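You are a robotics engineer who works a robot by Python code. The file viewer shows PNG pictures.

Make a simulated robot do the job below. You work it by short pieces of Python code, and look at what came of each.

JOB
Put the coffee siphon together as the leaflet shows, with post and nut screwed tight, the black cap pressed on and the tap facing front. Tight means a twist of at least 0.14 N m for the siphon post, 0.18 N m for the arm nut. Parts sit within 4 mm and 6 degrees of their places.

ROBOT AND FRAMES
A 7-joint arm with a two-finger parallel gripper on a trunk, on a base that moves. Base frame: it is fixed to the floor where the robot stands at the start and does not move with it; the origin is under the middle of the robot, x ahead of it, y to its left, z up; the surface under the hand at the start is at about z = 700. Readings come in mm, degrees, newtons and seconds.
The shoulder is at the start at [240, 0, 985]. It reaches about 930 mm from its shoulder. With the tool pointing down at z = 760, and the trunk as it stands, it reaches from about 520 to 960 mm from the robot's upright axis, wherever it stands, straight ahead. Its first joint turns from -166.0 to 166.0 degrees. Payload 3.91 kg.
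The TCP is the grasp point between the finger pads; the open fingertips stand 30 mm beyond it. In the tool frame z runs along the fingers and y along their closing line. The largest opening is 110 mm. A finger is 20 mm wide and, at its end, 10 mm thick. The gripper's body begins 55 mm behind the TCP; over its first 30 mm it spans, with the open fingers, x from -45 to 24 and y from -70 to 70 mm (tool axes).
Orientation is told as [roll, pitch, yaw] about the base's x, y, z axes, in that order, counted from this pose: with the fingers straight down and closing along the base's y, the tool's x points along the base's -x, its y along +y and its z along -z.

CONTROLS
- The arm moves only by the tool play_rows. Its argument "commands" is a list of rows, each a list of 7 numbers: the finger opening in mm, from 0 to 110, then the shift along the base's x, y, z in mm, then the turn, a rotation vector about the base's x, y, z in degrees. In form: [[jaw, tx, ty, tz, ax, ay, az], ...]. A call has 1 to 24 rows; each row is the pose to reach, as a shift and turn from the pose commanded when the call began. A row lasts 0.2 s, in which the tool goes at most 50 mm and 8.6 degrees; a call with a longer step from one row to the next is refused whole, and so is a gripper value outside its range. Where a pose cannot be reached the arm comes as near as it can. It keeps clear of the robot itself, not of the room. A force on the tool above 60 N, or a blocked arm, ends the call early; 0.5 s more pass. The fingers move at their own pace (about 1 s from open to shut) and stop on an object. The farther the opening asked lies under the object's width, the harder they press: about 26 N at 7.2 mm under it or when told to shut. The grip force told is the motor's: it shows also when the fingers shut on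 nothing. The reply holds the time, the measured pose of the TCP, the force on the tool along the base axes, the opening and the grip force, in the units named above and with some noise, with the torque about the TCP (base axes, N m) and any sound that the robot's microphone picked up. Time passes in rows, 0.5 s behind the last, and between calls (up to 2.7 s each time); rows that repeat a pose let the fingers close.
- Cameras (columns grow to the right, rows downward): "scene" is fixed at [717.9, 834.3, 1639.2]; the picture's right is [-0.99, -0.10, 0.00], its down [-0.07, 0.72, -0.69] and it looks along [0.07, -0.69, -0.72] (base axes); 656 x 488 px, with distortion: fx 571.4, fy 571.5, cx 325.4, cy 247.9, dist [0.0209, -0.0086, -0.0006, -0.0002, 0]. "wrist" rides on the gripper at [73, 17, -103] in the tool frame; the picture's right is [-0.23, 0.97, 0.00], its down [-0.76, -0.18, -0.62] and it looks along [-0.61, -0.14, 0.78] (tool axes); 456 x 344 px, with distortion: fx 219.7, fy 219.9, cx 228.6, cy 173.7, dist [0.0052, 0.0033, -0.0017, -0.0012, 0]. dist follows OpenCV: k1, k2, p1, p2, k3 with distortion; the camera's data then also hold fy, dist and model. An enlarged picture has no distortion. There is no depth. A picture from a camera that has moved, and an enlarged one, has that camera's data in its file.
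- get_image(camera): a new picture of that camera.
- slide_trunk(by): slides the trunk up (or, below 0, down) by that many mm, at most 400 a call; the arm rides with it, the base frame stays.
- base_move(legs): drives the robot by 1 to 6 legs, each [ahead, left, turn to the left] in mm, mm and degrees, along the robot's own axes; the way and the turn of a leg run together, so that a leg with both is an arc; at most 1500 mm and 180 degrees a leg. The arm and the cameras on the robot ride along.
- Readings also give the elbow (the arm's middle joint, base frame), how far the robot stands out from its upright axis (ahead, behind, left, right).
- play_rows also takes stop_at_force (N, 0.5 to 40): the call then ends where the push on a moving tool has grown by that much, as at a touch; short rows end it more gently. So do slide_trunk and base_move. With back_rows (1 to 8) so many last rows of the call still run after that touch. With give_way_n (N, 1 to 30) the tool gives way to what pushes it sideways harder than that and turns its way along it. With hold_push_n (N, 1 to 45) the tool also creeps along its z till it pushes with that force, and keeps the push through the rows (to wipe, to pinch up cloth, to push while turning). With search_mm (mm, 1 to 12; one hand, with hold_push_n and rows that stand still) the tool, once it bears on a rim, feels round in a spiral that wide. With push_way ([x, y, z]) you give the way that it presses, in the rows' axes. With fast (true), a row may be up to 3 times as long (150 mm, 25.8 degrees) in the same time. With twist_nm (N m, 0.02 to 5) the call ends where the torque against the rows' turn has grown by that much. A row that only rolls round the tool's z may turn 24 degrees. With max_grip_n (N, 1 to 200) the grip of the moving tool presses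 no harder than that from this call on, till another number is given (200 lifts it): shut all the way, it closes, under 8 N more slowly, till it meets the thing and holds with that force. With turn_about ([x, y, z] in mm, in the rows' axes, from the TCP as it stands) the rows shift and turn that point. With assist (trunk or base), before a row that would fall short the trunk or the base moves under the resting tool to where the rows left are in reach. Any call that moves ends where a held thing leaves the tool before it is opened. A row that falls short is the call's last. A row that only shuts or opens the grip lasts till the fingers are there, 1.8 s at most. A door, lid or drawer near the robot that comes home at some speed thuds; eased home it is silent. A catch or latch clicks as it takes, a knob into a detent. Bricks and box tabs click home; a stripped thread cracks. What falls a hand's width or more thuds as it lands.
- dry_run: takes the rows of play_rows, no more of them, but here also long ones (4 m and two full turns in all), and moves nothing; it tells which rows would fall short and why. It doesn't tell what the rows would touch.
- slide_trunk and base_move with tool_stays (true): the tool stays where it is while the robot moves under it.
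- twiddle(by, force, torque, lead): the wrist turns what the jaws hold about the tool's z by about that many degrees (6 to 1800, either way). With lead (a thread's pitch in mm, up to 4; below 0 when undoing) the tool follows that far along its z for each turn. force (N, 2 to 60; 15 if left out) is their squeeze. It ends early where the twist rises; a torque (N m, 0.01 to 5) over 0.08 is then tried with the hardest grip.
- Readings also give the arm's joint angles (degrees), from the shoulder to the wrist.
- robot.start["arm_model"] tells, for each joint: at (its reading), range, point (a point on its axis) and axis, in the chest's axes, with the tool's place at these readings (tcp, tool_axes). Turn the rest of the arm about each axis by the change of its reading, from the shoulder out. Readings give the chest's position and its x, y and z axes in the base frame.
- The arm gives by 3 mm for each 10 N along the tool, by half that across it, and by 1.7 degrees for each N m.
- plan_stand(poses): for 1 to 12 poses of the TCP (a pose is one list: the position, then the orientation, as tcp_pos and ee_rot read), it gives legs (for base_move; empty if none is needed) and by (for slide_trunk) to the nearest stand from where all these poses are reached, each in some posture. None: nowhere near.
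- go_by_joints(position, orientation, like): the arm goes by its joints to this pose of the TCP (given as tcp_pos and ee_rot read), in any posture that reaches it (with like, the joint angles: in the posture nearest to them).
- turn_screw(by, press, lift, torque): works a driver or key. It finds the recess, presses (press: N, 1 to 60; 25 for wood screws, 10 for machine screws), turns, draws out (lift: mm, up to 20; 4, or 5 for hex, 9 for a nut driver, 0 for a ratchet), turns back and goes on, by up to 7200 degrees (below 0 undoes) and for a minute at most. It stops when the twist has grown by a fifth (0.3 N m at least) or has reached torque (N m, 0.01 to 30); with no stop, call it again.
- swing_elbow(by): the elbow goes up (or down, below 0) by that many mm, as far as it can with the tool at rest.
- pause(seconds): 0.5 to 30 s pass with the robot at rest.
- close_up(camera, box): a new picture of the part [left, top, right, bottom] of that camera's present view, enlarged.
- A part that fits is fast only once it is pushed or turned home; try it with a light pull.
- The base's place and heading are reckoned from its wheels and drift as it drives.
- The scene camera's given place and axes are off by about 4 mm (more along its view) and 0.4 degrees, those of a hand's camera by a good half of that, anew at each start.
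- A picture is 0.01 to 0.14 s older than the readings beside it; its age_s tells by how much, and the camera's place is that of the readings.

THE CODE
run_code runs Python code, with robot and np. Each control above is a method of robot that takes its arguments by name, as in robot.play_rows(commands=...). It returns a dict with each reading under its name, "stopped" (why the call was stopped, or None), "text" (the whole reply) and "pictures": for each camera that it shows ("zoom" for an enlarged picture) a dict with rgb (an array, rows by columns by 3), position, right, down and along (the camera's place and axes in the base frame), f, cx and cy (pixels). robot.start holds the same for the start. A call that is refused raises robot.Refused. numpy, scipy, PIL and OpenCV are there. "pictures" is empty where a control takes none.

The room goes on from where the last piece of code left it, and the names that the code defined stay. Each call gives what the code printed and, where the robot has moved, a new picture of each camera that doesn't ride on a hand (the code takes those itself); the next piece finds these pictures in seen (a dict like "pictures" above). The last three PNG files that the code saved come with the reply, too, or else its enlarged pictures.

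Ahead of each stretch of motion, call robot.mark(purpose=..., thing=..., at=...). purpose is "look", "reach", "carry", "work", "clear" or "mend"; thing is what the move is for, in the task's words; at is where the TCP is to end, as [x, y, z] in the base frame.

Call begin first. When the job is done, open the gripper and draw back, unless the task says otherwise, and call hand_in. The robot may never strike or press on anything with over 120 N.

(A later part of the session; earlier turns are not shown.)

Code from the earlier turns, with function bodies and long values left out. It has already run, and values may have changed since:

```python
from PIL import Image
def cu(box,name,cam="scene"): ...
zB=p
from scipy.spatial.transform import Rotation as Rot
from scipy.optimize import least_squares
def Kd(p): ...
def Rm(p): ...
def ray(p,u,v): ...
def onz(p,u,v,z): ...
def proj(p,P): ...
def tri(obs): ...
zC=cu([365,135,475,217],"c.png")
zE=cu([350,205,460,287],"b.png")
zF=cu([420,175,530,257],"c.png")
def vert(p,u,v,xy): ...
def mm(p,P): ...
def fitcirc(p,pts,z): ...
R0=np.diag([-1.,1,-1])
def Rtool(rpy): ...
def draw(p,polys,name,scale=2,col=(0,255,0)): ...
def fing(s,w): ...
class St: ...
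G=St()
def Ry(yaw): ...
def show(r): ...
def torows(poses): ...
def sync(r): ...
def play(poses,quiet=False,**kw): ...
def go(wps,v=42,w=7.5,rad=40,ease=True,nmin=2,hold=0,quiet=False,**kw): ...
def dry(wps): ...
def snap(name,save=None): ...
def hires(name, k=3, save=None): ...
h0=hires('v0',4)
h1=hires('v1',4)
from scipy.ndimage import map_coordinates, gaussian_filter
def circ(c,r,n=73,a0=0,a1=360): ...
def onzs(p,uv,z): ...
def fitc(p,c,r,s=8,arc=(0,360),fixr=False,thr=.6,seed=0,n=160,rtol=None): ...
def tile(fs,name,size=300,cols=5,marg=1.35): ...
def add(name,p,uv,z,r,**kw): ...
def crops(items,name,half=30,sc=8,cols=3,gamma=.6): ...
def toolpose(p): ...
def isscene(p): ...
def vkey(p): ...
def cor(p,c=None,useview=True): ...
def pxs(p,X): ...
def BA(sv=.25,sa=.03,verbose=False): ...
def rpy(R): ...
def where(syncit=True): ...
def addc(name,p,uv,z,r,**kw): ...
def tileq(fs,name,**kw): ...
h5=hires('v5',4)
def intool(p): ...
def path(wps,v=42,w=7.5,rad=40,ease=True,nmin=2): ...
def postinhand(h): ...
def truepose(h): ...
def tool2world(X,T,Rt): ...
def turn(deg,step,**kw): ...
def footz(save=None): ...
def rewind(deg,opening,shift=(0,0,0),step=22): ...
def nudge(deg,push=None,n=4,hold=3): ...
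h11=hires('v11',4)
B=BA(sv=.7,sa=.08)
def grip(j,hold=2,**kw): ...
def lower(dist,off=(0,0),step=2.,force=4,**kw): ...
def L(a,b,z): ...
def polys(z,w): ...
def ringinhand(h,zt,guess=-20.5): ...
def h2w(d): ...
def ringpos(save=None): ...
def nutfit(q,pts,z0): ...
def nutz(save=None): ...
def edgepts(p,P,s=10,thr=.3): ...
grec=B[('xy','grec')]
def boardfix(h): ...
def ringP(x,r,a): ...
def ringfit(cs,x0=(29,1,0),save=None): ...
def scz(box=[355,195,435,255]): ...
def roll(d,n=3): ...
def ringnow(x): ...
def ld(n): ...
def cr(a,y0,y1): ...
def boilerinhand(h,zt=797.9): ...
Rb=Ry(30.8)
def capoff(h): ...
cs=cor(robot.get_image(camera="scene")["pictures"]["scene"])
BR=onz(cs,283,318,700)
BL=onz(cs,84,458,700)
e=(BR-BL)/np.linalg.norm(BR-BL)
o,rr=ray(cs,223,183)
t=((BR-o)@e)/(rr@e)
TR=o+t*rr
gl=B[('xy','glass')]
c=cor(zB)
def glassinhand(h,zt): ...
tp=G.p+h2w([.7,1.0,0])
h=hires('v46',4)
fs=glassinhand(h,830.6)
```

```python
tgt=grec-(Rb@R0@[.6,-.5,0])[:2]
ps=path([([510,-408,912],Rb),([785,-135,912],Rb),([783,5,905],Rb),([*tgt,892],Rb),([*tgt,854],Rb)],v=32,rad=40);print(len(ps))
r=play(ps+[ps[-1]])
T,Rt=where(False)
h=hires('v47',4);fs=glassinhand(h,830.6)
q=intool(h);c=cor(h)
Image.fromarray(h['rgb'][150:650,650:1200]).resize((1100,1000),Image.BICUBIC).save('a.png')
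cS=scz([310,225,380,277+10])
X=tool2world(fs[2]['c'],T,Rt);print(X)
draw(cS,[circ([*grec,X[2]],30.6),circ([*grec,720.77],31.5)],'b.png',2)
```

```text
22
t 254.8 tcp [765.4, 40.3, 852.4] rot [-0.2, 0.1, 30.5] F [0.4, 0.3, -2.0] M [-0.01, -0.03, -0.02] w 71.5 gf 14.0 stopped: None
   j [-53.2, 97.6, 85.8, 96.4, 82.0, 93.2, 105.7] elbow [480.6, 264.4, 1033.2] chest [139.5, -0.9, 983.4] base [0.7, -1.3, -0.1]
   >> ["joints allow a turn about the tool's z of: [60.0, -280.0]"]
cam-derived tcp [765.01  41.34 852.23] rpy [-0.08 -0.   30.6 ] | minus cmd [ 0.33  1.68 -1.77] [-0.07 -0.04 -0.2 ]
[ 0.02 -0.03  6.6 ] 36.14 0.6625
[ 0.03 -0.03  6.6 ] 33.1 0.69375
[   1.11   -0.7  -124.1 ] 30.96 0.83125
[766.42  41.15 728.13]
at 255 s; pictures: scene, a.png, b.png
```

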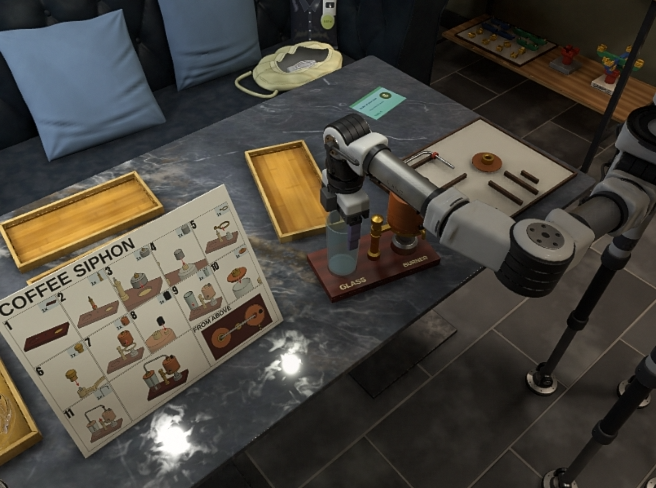

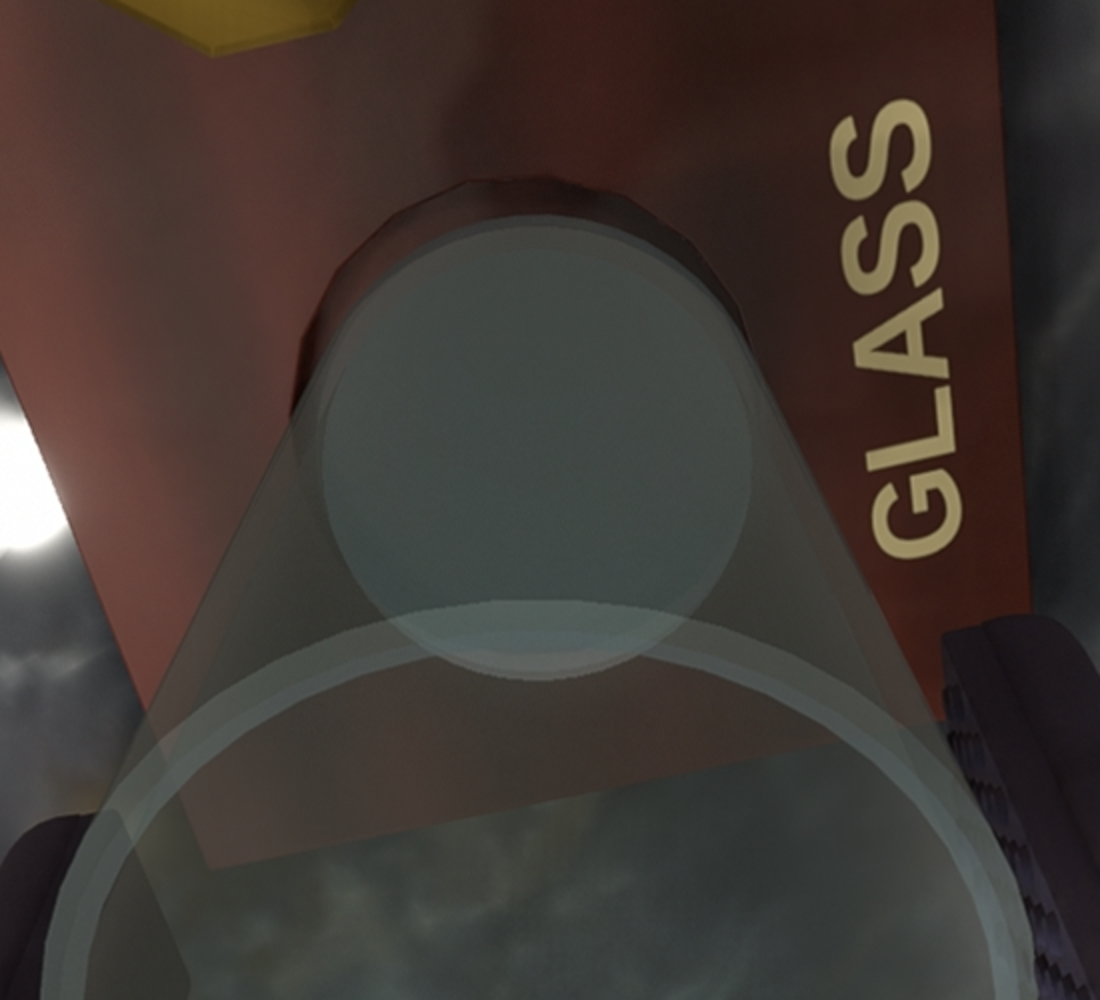

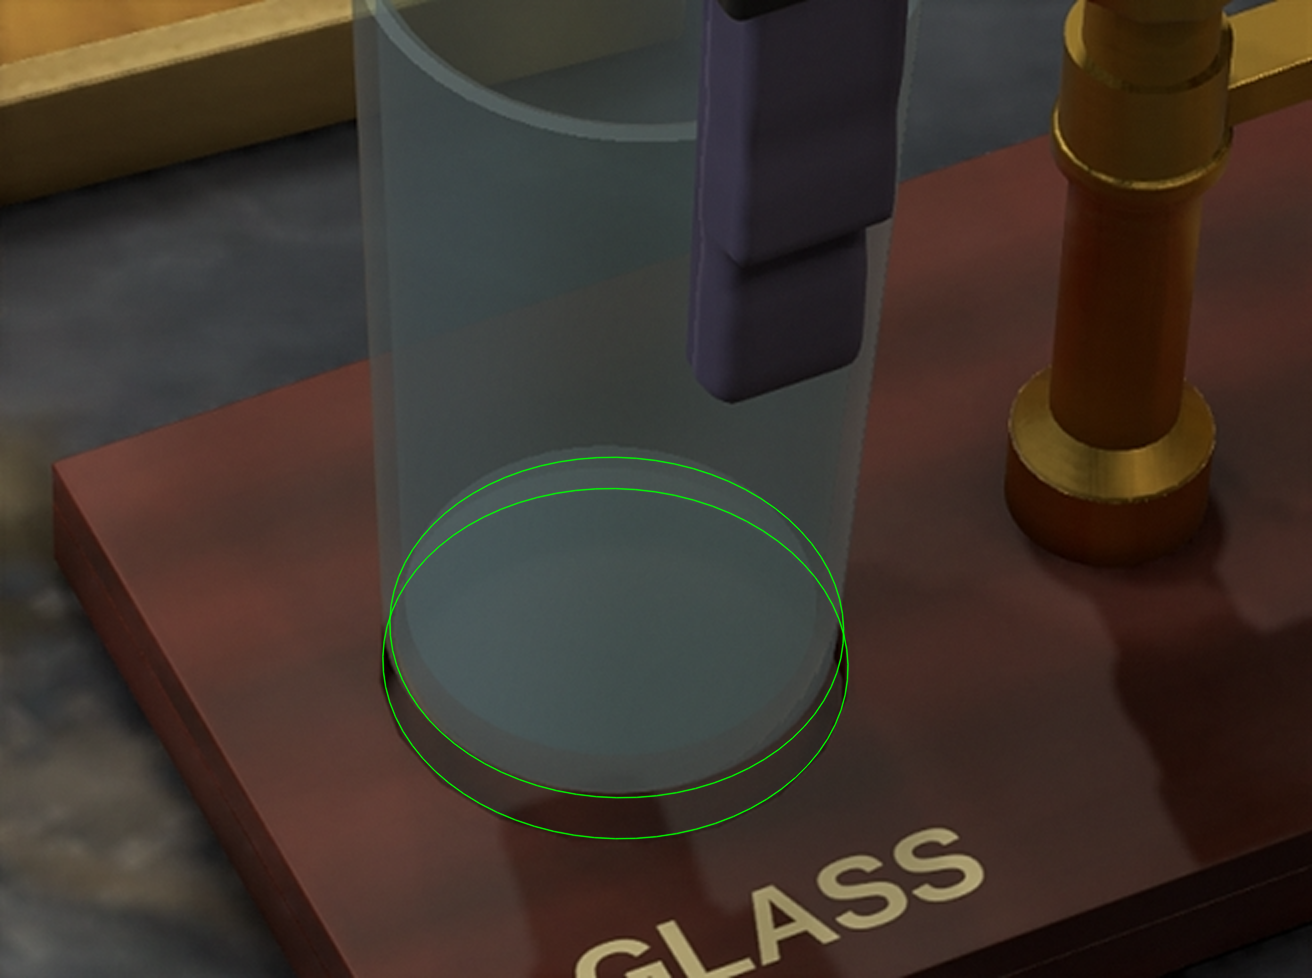

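```python
g=fitc(c,[*grec,720.77],31.5,s=8,arc=(130,300),fixr=True);print(g['c'],g['n'])
d=fitc(q,[.5,-.5,-124.1],30.7,s=5,arc=(110,240),fixr=True);X=tool2world(d['c'],T,Rt);print(d['c'],X)
o=g['c'][:2]-X[:2];print(o)
r=lower(19,tuple(o*.85),step=2.1,force=4.5)
T,Rt=where(False)
cS=scz([310,225,380,287])
draw(cS,[circ([*grec,712.8],30.6),circ([*grec,720.77],31.5),circ([*grec,843.5],36)],'b.png',2)
```

```text
[764.58  39.01 720.77] 0.8125
[   0.83   -0.63 -124.1 ] [766.14  41.07 728.13]
[-1.56 -2.06]
t 257.1 tcp [764.8, 39.3, 836.0] rot [-0.1, 0.1, 30.5] F [0.3, -1.0, 2.1] M [0.04, 0.05, 0.02] w 71.5 gf 14.4 stopped: None
   j [-53.2, 96.4, 87.1, 97.2, 83.3, 92.0, 105.2] elbow [481.4, 265.3, 1024.4] chest [139.3, -0.9, 983.6] base [0.7, -1.3, -0.1]
   >> ["joints allow a turn about the tool's z of: [60.0, -280.0]"]
cam-derived tcp [764.17  38.28 835.3 ] rpy [-0.06 -0.06 30.63] | minus cmd [0.81 0.37 0.3 ] [-0.02 -0.08 -0.17]
at 257 s; pictures: scene, b.png
```

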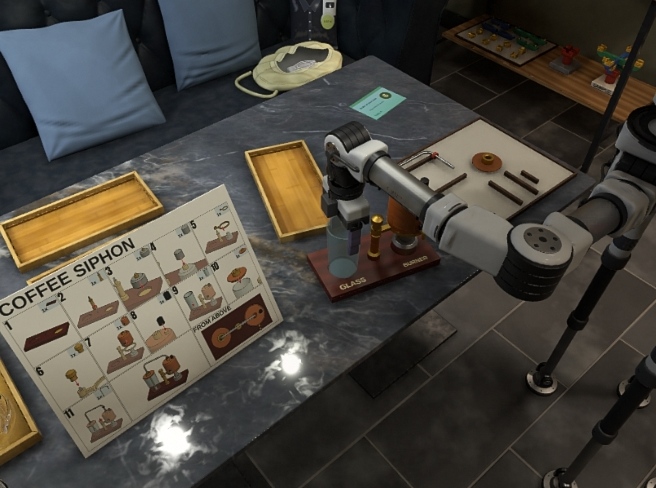

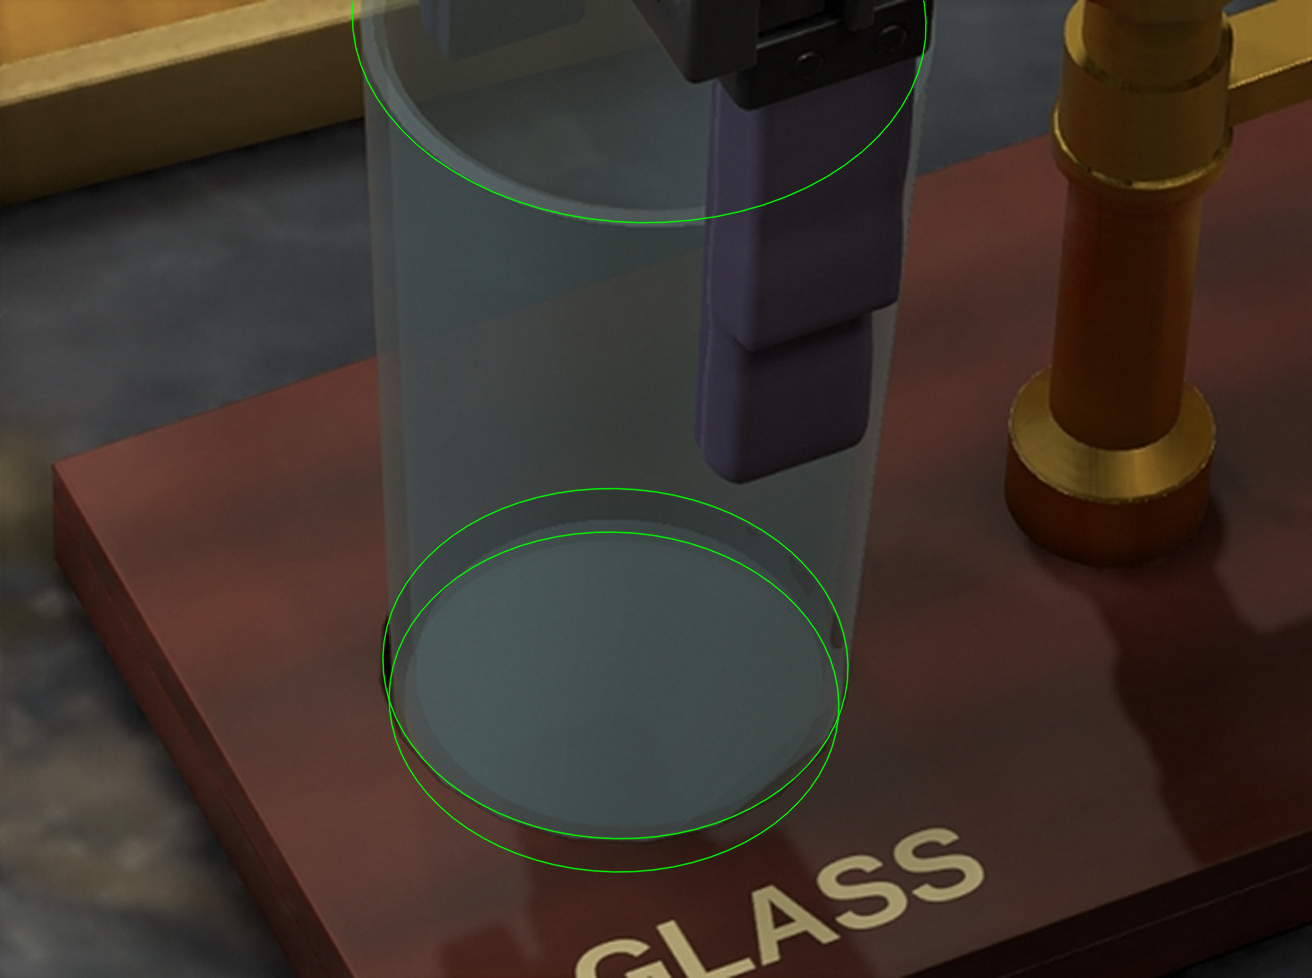

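```python
G.p=np.array([764.3,38.6,834.8]);G.R=Ry(30.6)
robot.mark(purpose="clear",thing="glass",at=[764,38,940])
r=grip(92,hold=0,quiet=True,max_grip_n=200)
ld_=B[('xy','lid')]
robot.mark(purpose="reach",thing="lid",at=[*ld_,750])
r=go([([764.3,38.6,960],Rb),([600,-170,958],Rb,50),([*ld_,850],Rb),([*ld_,750],Rb)],v=42,rad=36,hold=1)
T,Rt=where(False)
def lidinhand(h,zt):
    q=intool(h)
    a=fitc(q,[0,0,730.86-zt],15,s=16,rtol=.6);b=fitc(q,a['c'],9.6,s=8,rtol=1);d=fitc(q,[0,0,716.8-zt],38,s=14,arc=(110,250),rtol=1)
    for f in(a,b,d):print(f['c'],round(f['r'],2),f['n'])
    return a,b,d
h=hires('v48',4);fs=lidinhand(h,750)
Image.fromarray(h['rgb'][100:1000,300:1500]).save('a.png');tile(fs,'b.png',cols=3,size=400)
zb=cu([310,175,450,280],"c.png")
```

```text
>> ['mean force: [0.19, 0.03, 0.09]', "joints allow a turn about the tool's z of: [60.0, -280.0]"]
t 263.1 tcp [426.2, -363.6, 749.2] rot [0.2, 0.0, 30.9] F [0.3, -0.3, 0.7] M [-0.01, -0.01, 0.0] w 50.2 gf 0.0 stopped: None
   j [3.1, 99.7, 100.1, 122.1, 86.9, 76.4, 25.2] elbow [593.5, -56.0, 1034.5] chest [139.4, -0.9, 983.6] base [0.7, -1.3, -0.1]
   >> ["joints allow a turn about the tool's z of: [140.0, -200.0]"]
cam-derived tcp [ 427.45 -364.81  748.67] rpy [ 0.11  0.08 31.01] | minus cmd [ 0.12 -0.15 -1.33] [0.06 0.12 0.21]
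[  0.63  -0.97 -19.14] 15.21 0.975
[  0.66  -0.97 -19.14] 9.91 0.8625
[  0.65  -1.01 -33.2 ] 38.48 1.0
at 263 s; pictures: scene, a.png, b.png, c.png
```

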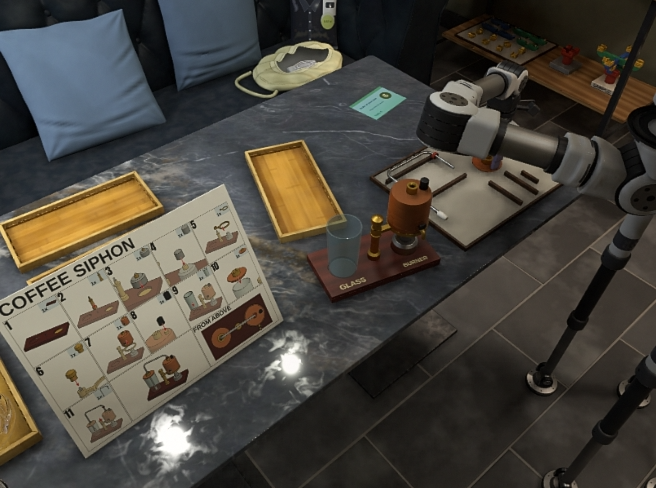

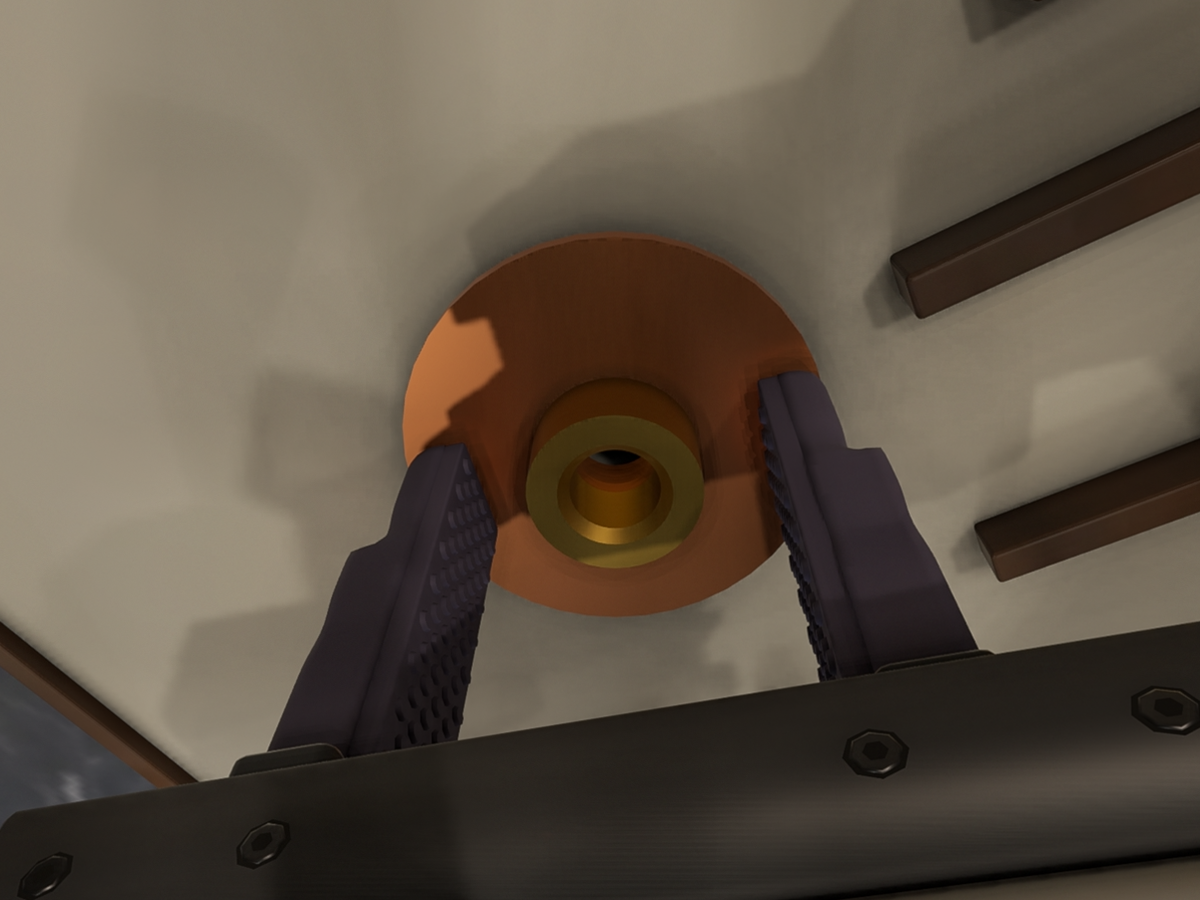

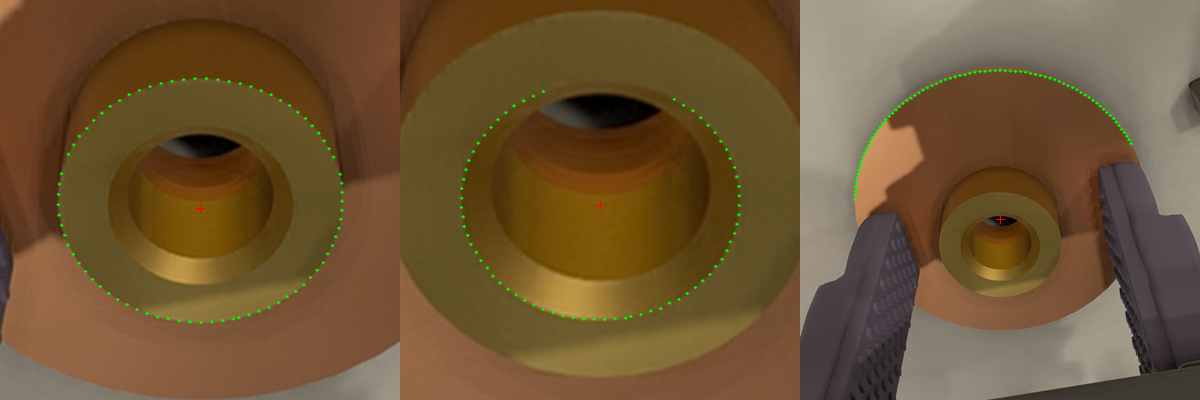

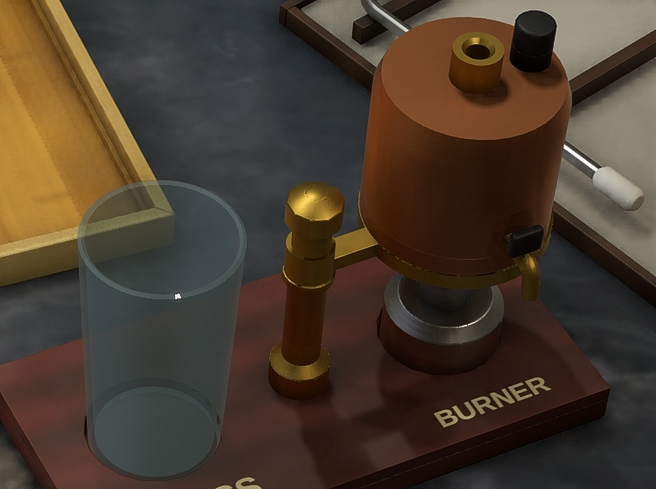

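```python
tp=G.p+h2w([0,-.6,0])
r=play([(tp,G.R.copy(),0.)]*3)
G.p=np.r_[ld_,748.8];G.R=Ry(30.95)
cb=cor(zb);gt=fitc(cb,[*grec,842.6],36,s=6,rtol=.5);print(gt['c'],gt['r'],gt['n'])
robot.mark(purpose="carry",thing="lid",at=[*grec,877])
ps=path([([432,-360,850],Rb),([700,-190,945],Rb),([768,25,945],Rb),([*grec,925],Rb),([*grec,896],Rb)],v=38,rad=40);print(len(ps))
r=play(ps+[ps[-1]])
T,Rt=where(False)
h=hires('v49',4);fs=lidinhand(h,748.7);c=cor(h)
X=tool2world(fs[2]['c'],T,Rt);print(X)
g=fitc(c,[*grec,842.5],36,s=12,arc=(150,280),fixr=True);print(g['c'],g['n'])
Image.fromarray(h['rgb'][100:900,500:1400]).save('a.png');tile([g],'c.png',cols=1,size=500)
cS=scz([305,185,385,245])
draw(cS,[circ([*grec,X[2]],38),circ([*grec,842.5],36)],'b.png',2)
```

```text
t 264.5 tcp [427.0, -365.2, 751.2] rot [0.2, 0.0, 30.9] F [0.3, 0.2, 0.4] M [0.02, 0.0, 0.0] w 28.2 gf 26.6 stopped: None
   j [3.2, 99.8, 99.9, 122.0, 86.7, 76.5, 25.2] elbow [595.0, -52.1, 1039.4] chest [139.4, -0.9, 983.6] base [0.7, -1.3, -0.1]
   >> ['mean force: [-0.05, 0.11, -0.23]', "joints allow a turn about the tool's z of: [140.0, -200.0]"]
[764.82  38.86 842.6 ] 36.0748173956914 0.95
20
t 268.9 tcp [765.6, 38.6, 896.3] rot [0.2, 0.0, 30.9] F [-0.1, -0.3, -0.6] M [0.01, 0.01, -0.01] w 28.2 gf 26.1 stopped: None
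   j [-52.6, 101.3, 83.2, 94.5, 78.1, 95.9, 105.9] elbow [482.8, 259.9, 1058.4] chest [139.5, -0.9, 984.1] base [0.7, -1.3, -0.1]
   >> ["joints allow a turn about the tool's z of: [60.0, -280.0]"]
cam-derived tcp [765.59  38.9  896.35] rpy [ 0.07  0.02 30.96] | minus cmd [ 0.14 -0.64  0.35] [0.05 0.05 0.16]
[ -0.31   0.17 -17.84] 14.91 0.7875
[ -0.32   0.16 -17.84] 9.7 0.88125
[ -0.24   0.08 -31.9 ] 37.72 0.875
[765.31  38.88 864.45]
[764.31  38.6  842.5 ] 0.5625
at 269 s; pictures: scene, a.png, c.png, b.png
```

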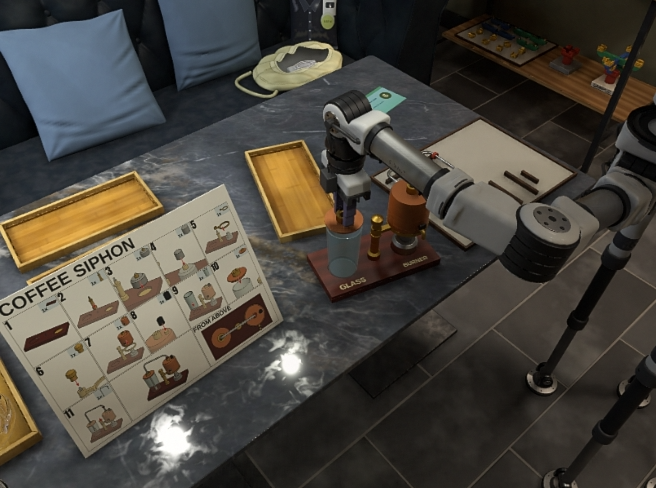

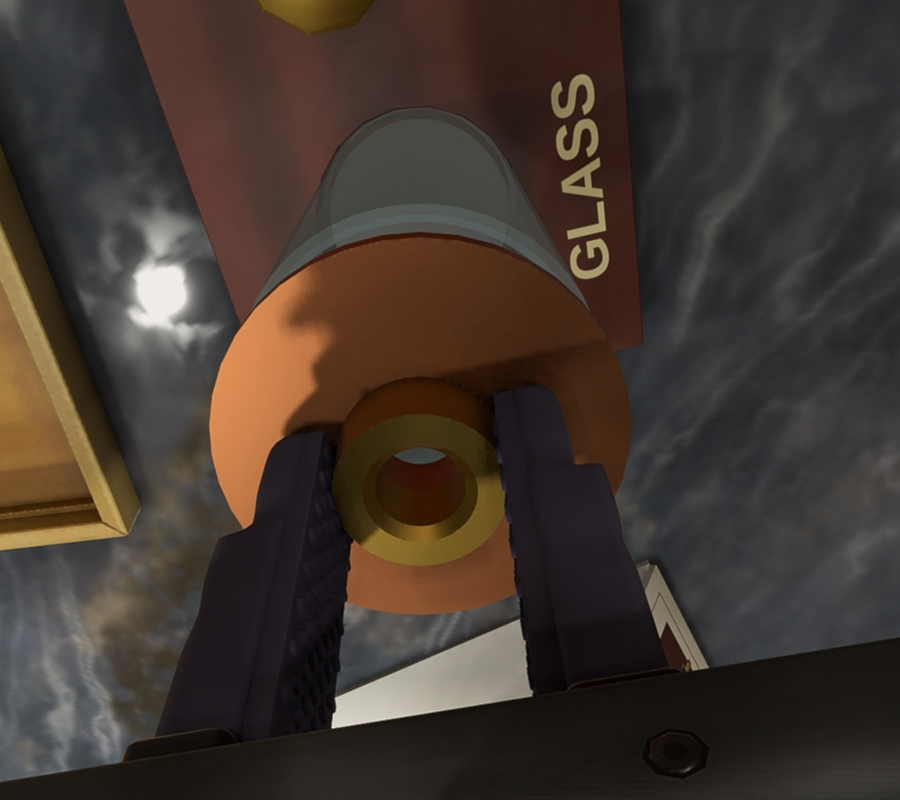

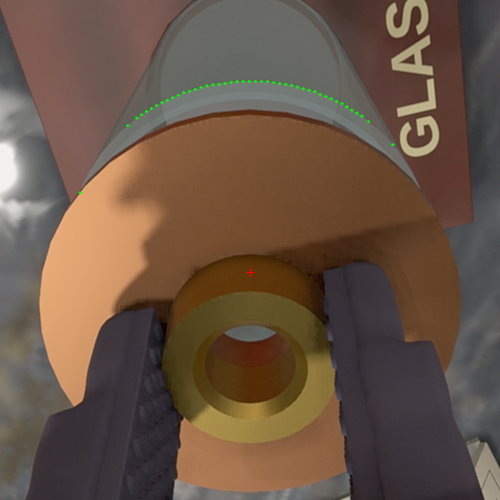

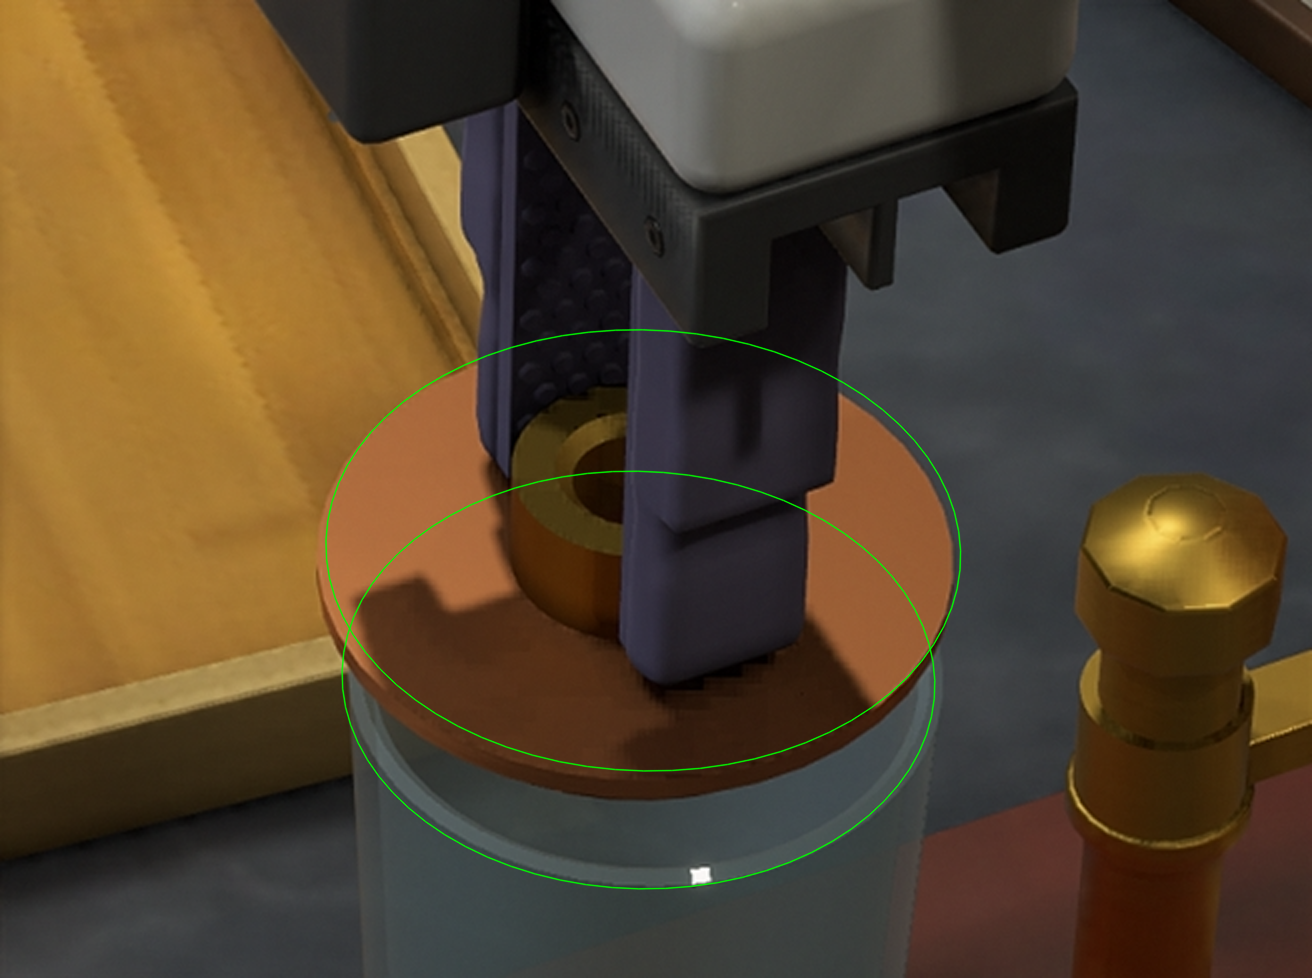

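```python
r=lower(21,(-1.5,-.5),step=2.1,force=4)
T,Rt=where(False)
h=hires('v50',4);fs=lidinhand(h,749.9);print(tool2world(fs[2]['c'],T,Rt))
cS=scz([305,185,385,245])
draw(cS,[circ([*gt['c'][:2],845.6],38),circ([*gt['c'][:2],842.5],36,a0=0,a1=180)],'b.png',2)
```

```text
t 271.6 tcp [764.4, 39.0, 880.1] rot [0.1, 0.0, 30.9] F [0.8, 0.1, 0.2] M [-0.02, -0.05, -0.02] w 28.2 gf 26.5 stopped: stopped in row 10: the force on the tool changed by as much as was asked; the commanded pose now lies on the row's line, as far along as the tool got
   j [-53.0, 100.1, 84.4, 95.8, 79.3, 94.5, 105.4] elbow [479.3, 260.0, 1050.2] chest [139.4, -0.9, 984.0] base [0.7, -1.3, -0.1]
   >> ["joints allow a turn about the tool's z of: [60.0, -280.0]", "stopped in row 10: the force on the tool changed by as much as was asked; the commanded pose now lies on the row's line, as far along as the tool got"]
cam-derived tcp [763.49  38.59 879.67] rpy [ 0.08  0.01 31.  ] | minus cmd [-0.46 -0.45 -0.21] [0.06 0.04 0.2 ]
[  0.42  -0.01 -19.04] 15.05 0.81875
[  0.4   -0.01 -19.04] 9.79 0.89375
[  0.42  -0.06 -33.1 ] 38.06 0.91875
[763.86  38.79 846.57]
at 272 s; pictures: scene, b.png
```

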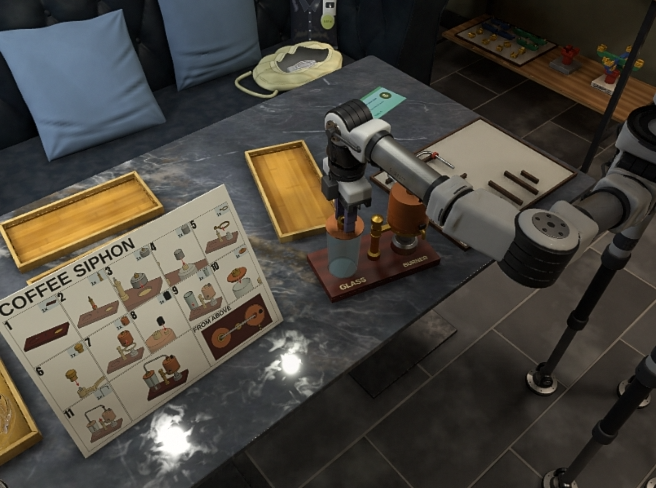

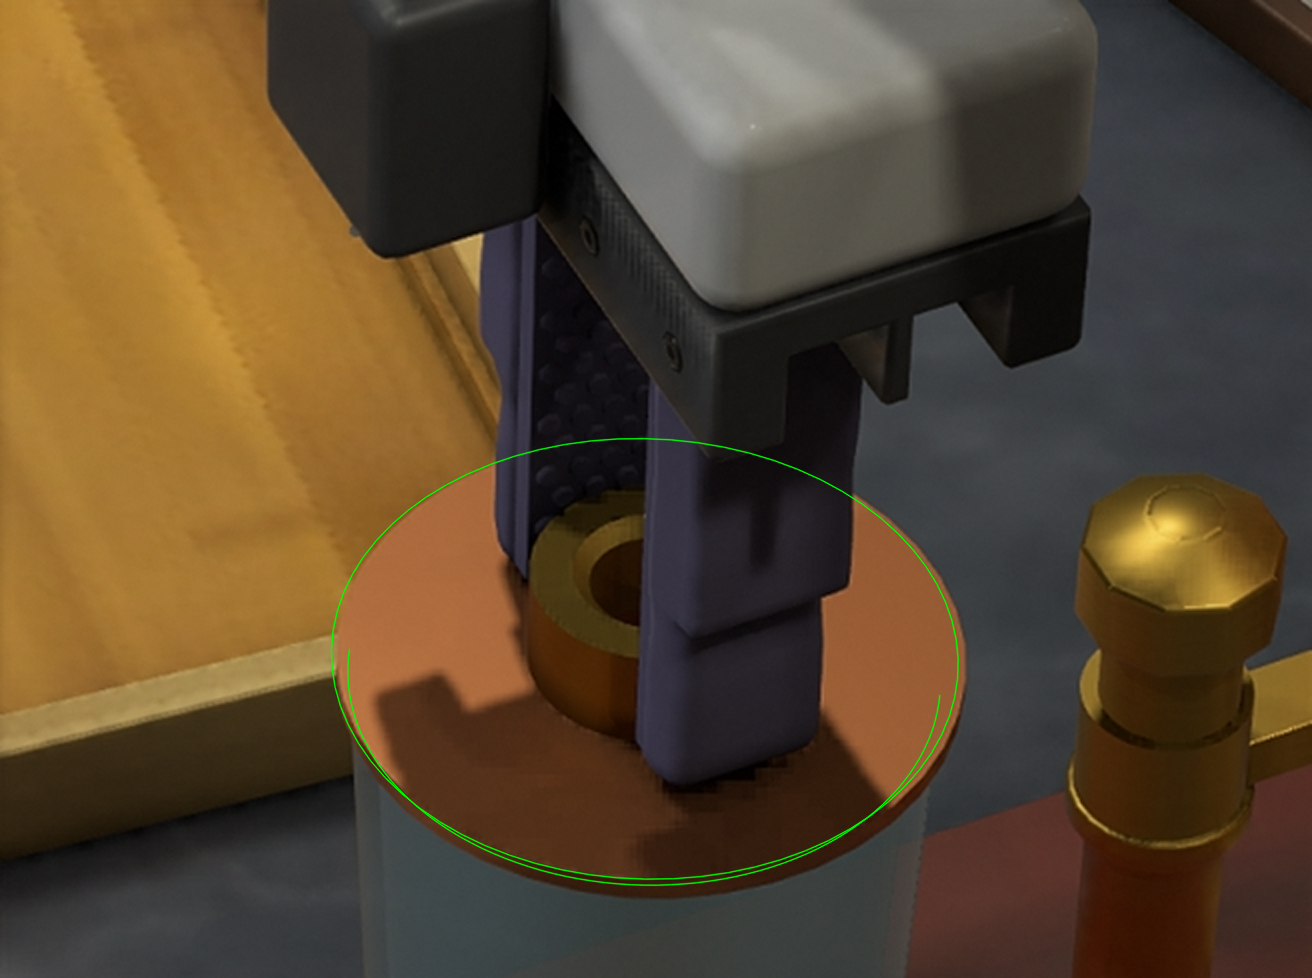

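```python
robot.mark(purpose="work",thing="lid",at=[764.2,38.8,878.5])
r=robot.play_rows(commands=[[0,0,0,0,0,0,0]]*4,hold_push_n=7);G.last=r;sync(r);print([l for l in r['text'].split('\n') if any(k in l for k in('tcp','force','heard','stopped'))])
where(False)
e1=np.array([-.7071,.7071,0]);e2=np.array([.7071,.7071,0])
def tubeline(Ls=94.,Ll=208.,W=150.,rb=16.):
    # tube frame: origin at the short leg / bridge corner, a along the bridge, d down the legs
    t=np.radians(np.linspace(0,90,9))
    P=[(0,d) for d in np.linspace(Ls,rb,12)[:-1]]+[(rb-rb*np.cos(x),rb-rb*np.sin(x)) for x in t]+[(a,0) for a in np.linspace(rb,W-rb,16)[1:-1]]+[(W-rb+rb*np.sin(x),rb-rb*np.cos(x)) for x in t]+[(W,d) for d in np.linspace(rb,Ll,24)[1:]]
    return np.array(P)
O=np.array([515.3,-320.7,723.2])-94*e1
def TW(ad,O=O,e1=e1,e2=e2): ad=np.atleast_2d(ad);return O+ad[:,:1]*e2+ad[:,1:2]*e1
zt1=robot.close_up(camera="scene",box=[365,135,475,217])["pictures"]["zoom"]
ims=[draw(cor(p),[TW(tubeline())],None,s) for p,s in((h11,1),(zC,2),(h5,1))]
Image.fromarray(ims[0][250:950,0:1000]).save('a.png');Image.fromarray(ims[1]).save('b.png');Image.fromarray(ims[2][150:950,0:700]).save('c.png')
```

```text
['tcp_pos: [764.3, 39.0, 880.1]', 'contact_force: [-0.4, 0.4, 6.2]', 'mean force: [0.53, 0.06, 4.79]', 'grip_force: 25.8']
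cam-derived tcp [763.41  38.51 879.59] rpy [ 0.09 -0.01 31.  ] | minus cmd [-0.89 -0.49 -0.51] [-0.09 -0.07  0.1 ]
at 273 s; pictures: scene, a.png, b.png, c.png
```

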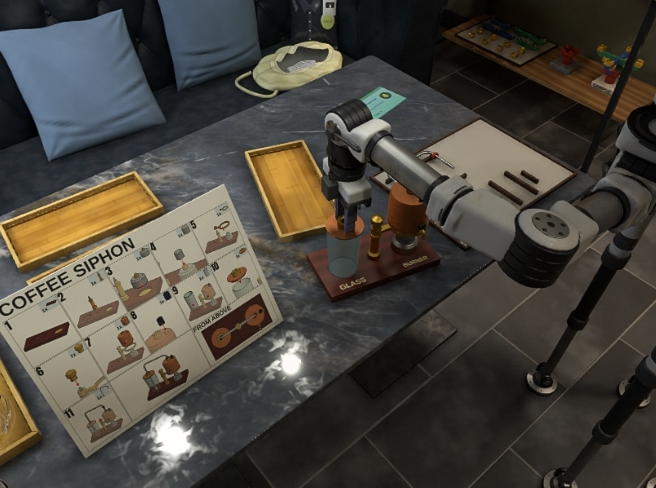

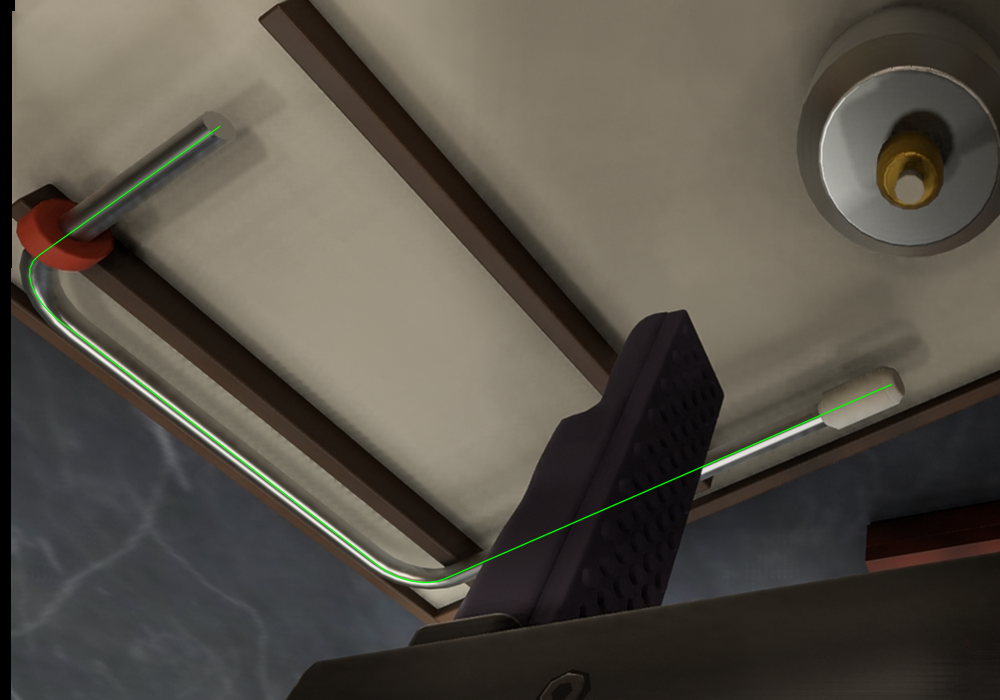

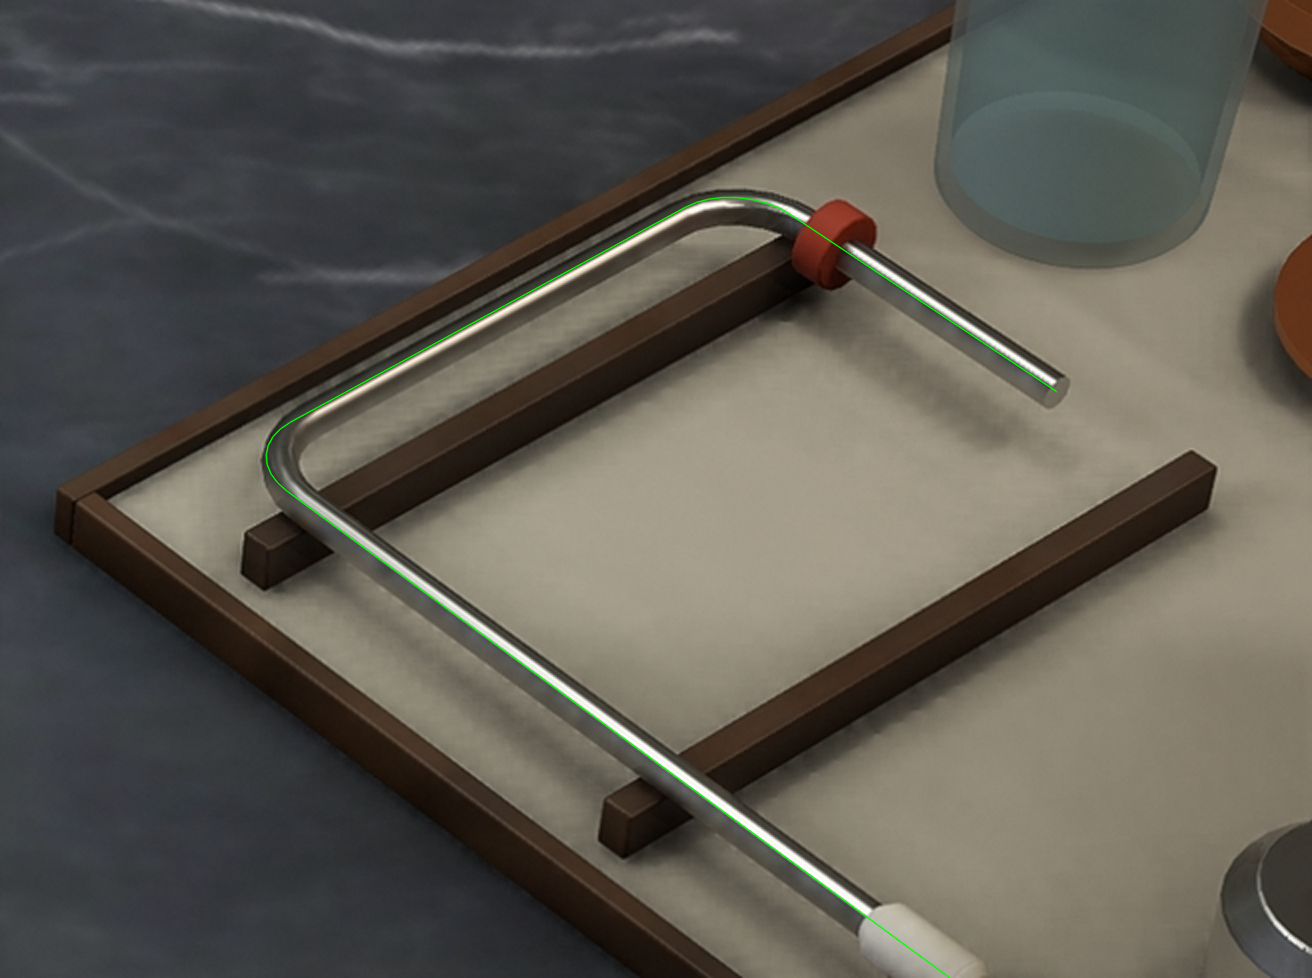

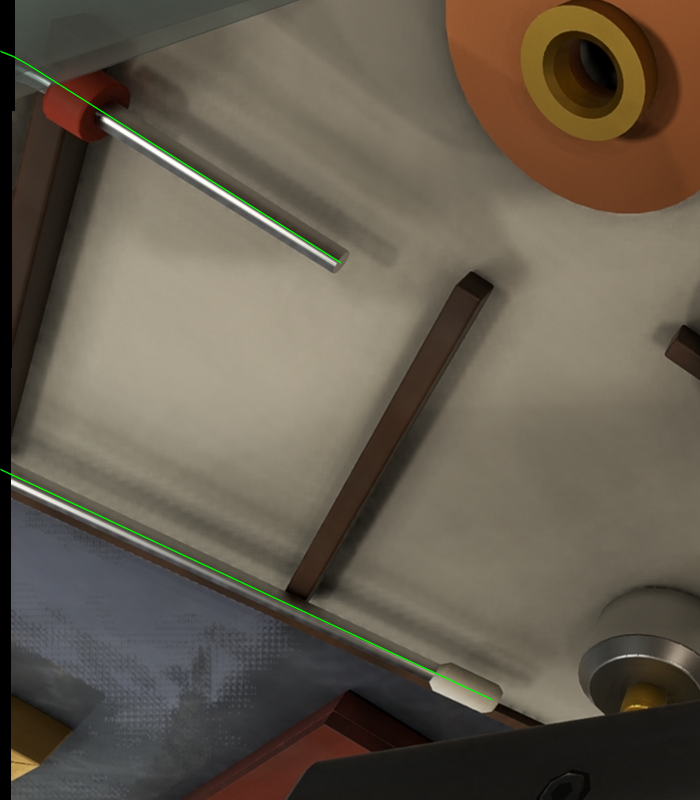

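```python
def tubepts(x,sh,fine=1):
    # x: origin(3), rotvec deg(3) relative to frame F0=[a,d,n]; sh: Ls,Ll,W,rb
    ad=tubeline(*sh);R=Rot.from_rotvec(np.radians(x[3:6])).as_matrix()@x[6:].reshape(3,3)
    return x[:3]+ad[:,:1]*R[:,0]+ad[:,1:2]*R[:,1],ad,R
def tuberad(ad,sh,dc):
    r=np.full(len(ad),4.)
    r[(ad[:,0]>sh[2]-1)&(ad[:,1]>sh[1]-24)]=7.
    bad=((ad[:,0]<1)&(ad[:,1]>dc-16)&(ad[:,1]<dc+7))|((ad[:,0]>sh[2]-1)&(((ad[:,1]>sh[1]-29)&(ad[:,1]<sh[1]-20))|(ad[:,1]>sh[1]-4)))|((ad[:,0]<1)&(ad[:,1]>sh[0]-3))
    return r,~bad
def tubeobs(c,P,r,ok,s):
    key='_g'
    if c.get('_gid')!=id(c['rgb']): c['_g']=gaussian_filter(np.sqrt(c['rgb'].astype(float))*16,(.9,.9,0));c['_gid']=id(c['rgb'])
    im=c['_g'];uv=proj(c,P);t=np.gradient(uv,axis=0);t/=np.linalg.norm(t,axis=1)[:,None];nr=np.c_[t[:,1],-t[:,0]]
    T3=np.gradient(P,axis=0);n3=np.cross(T3,P-c['position']);n3/=np.linalg.norm(n3,axis=1)[:,None]
    w=np.abs(((proj(c,P+n3*r[:,None])-proj(c,P-n3*r[:,None]))*nr).sum(1))/2
    dep=(P-c['position'])@Rm(c)[:,2];E=[];I=[]
    for i in np.where(ok&(dep>20))[0]:
        ds=np.arange(-s-w[i]-3,s+w[i]+3,.5);q=uv[i]+ds[:,None]*nr[i]
        if q.min()<14 or q[:,0].max()>im.shape[1]-8 or q[:,1].max()>im.shape[0]-4: continue
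        if 'mask' in c and c['mask'][np.round(q[:,1]).astype(int),np.round(q[:,0]).astype(int)].any(): continue
        pr=np.mean([np.stack([map_coordinates(im[...,k],[q[:,1]+o*t[i,1],q[:,0]+o*t[i,0]],order=1) for k in range(3)],1) for o in(-2,0,2)],0)
        g=np.sqrt(np.minimum(np.linalg.norm(np.gradient(pr,axis=0),axis=1)*2,14));de=np.arange(-s,s+.01,.25)
        sc=np.interp(de-w[i],ds,g)*np.interp(de+w[i],ds,g);k=np.argmax(sc)
        if sc[k]<2.5 or k in(0,len(de)-1): continue
        E.append(uv[i]+de[k]*nr[i]);I.append(i)
    return np.array(E).reshape(-1,2),np.array(I,int),nr
def tubefit(cs,O,R,sh,pts=(),freeshape=False,ss=(10,5,3),dc=34.,prior=None):
    z=np.r_[O,0,0,0,sh,dc]
    def un(z): return np.r_[z[:6],R.ravel()],(z[6:10] if freeshape else sh),(z[10] if freeshape else dc)
    for s in ss:
        x,s_,d_=un(z);P,ad,_=tubepts(x,s_);r,ok=tuberad(ad,s_,d_);D=[(c,*tubeobs(c,P,r,ok,s)) for c in cs]
        def res(z):
            x,s_,d_=un(z);P,ad,RR=tubepts(x,s_);out=[((proj(c,P)[I]-E)*nr[I]).sum(1) for c,E,I,nr in D]
            F=dict(tip=(0,s_[0]),fil=(s_[2],s_[1]),col=(0,d_))
            for c,n,u,v in pts: out.append(2*(proj(c,x[:3]+F[n][0]*RR[:,0]+F[n][1]*RR[:,1])[0]-[u,v]))
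            out.append((z[6:]-np.r_[sh,dc])*.05);out.append((z[:3]-O)*.02);out.append(z[3:6]*.05)
            if prior: out.append(prior(x[:3],RR))
            return np.concatenate(out)
        so=least_squares(res,z,loss='cauchy',f_scale=1.2);z=so.x
    x,s_,d_=un(z);P,ad,RR=tubepts(x,s_);rs=res(z)
    print('origin',x[:3],'a',RR[:,0].round(4).tolist(),'d',RR[:,1].round(4).tolist(),'shape',np.array(s_),round(d_,1),'n',[len(d[1]) for d in D],'inl',round((abs(rs)<1.5).mean(),2))
    return x[:3],RR,np.array(s_),d_
F0=np.c_[e2,e1,np.cross(e2,e1)]
crops([(zE,568,78),(zF,154,256),(h11,895,635),(h5,495,850),(h0,1772,203),(h1,1523,603),(zC,423,124),(h11,75,482)],'a.png',half=45,sc=5,cols=4)
```

```text
at 273 s; pictures: a.png
```

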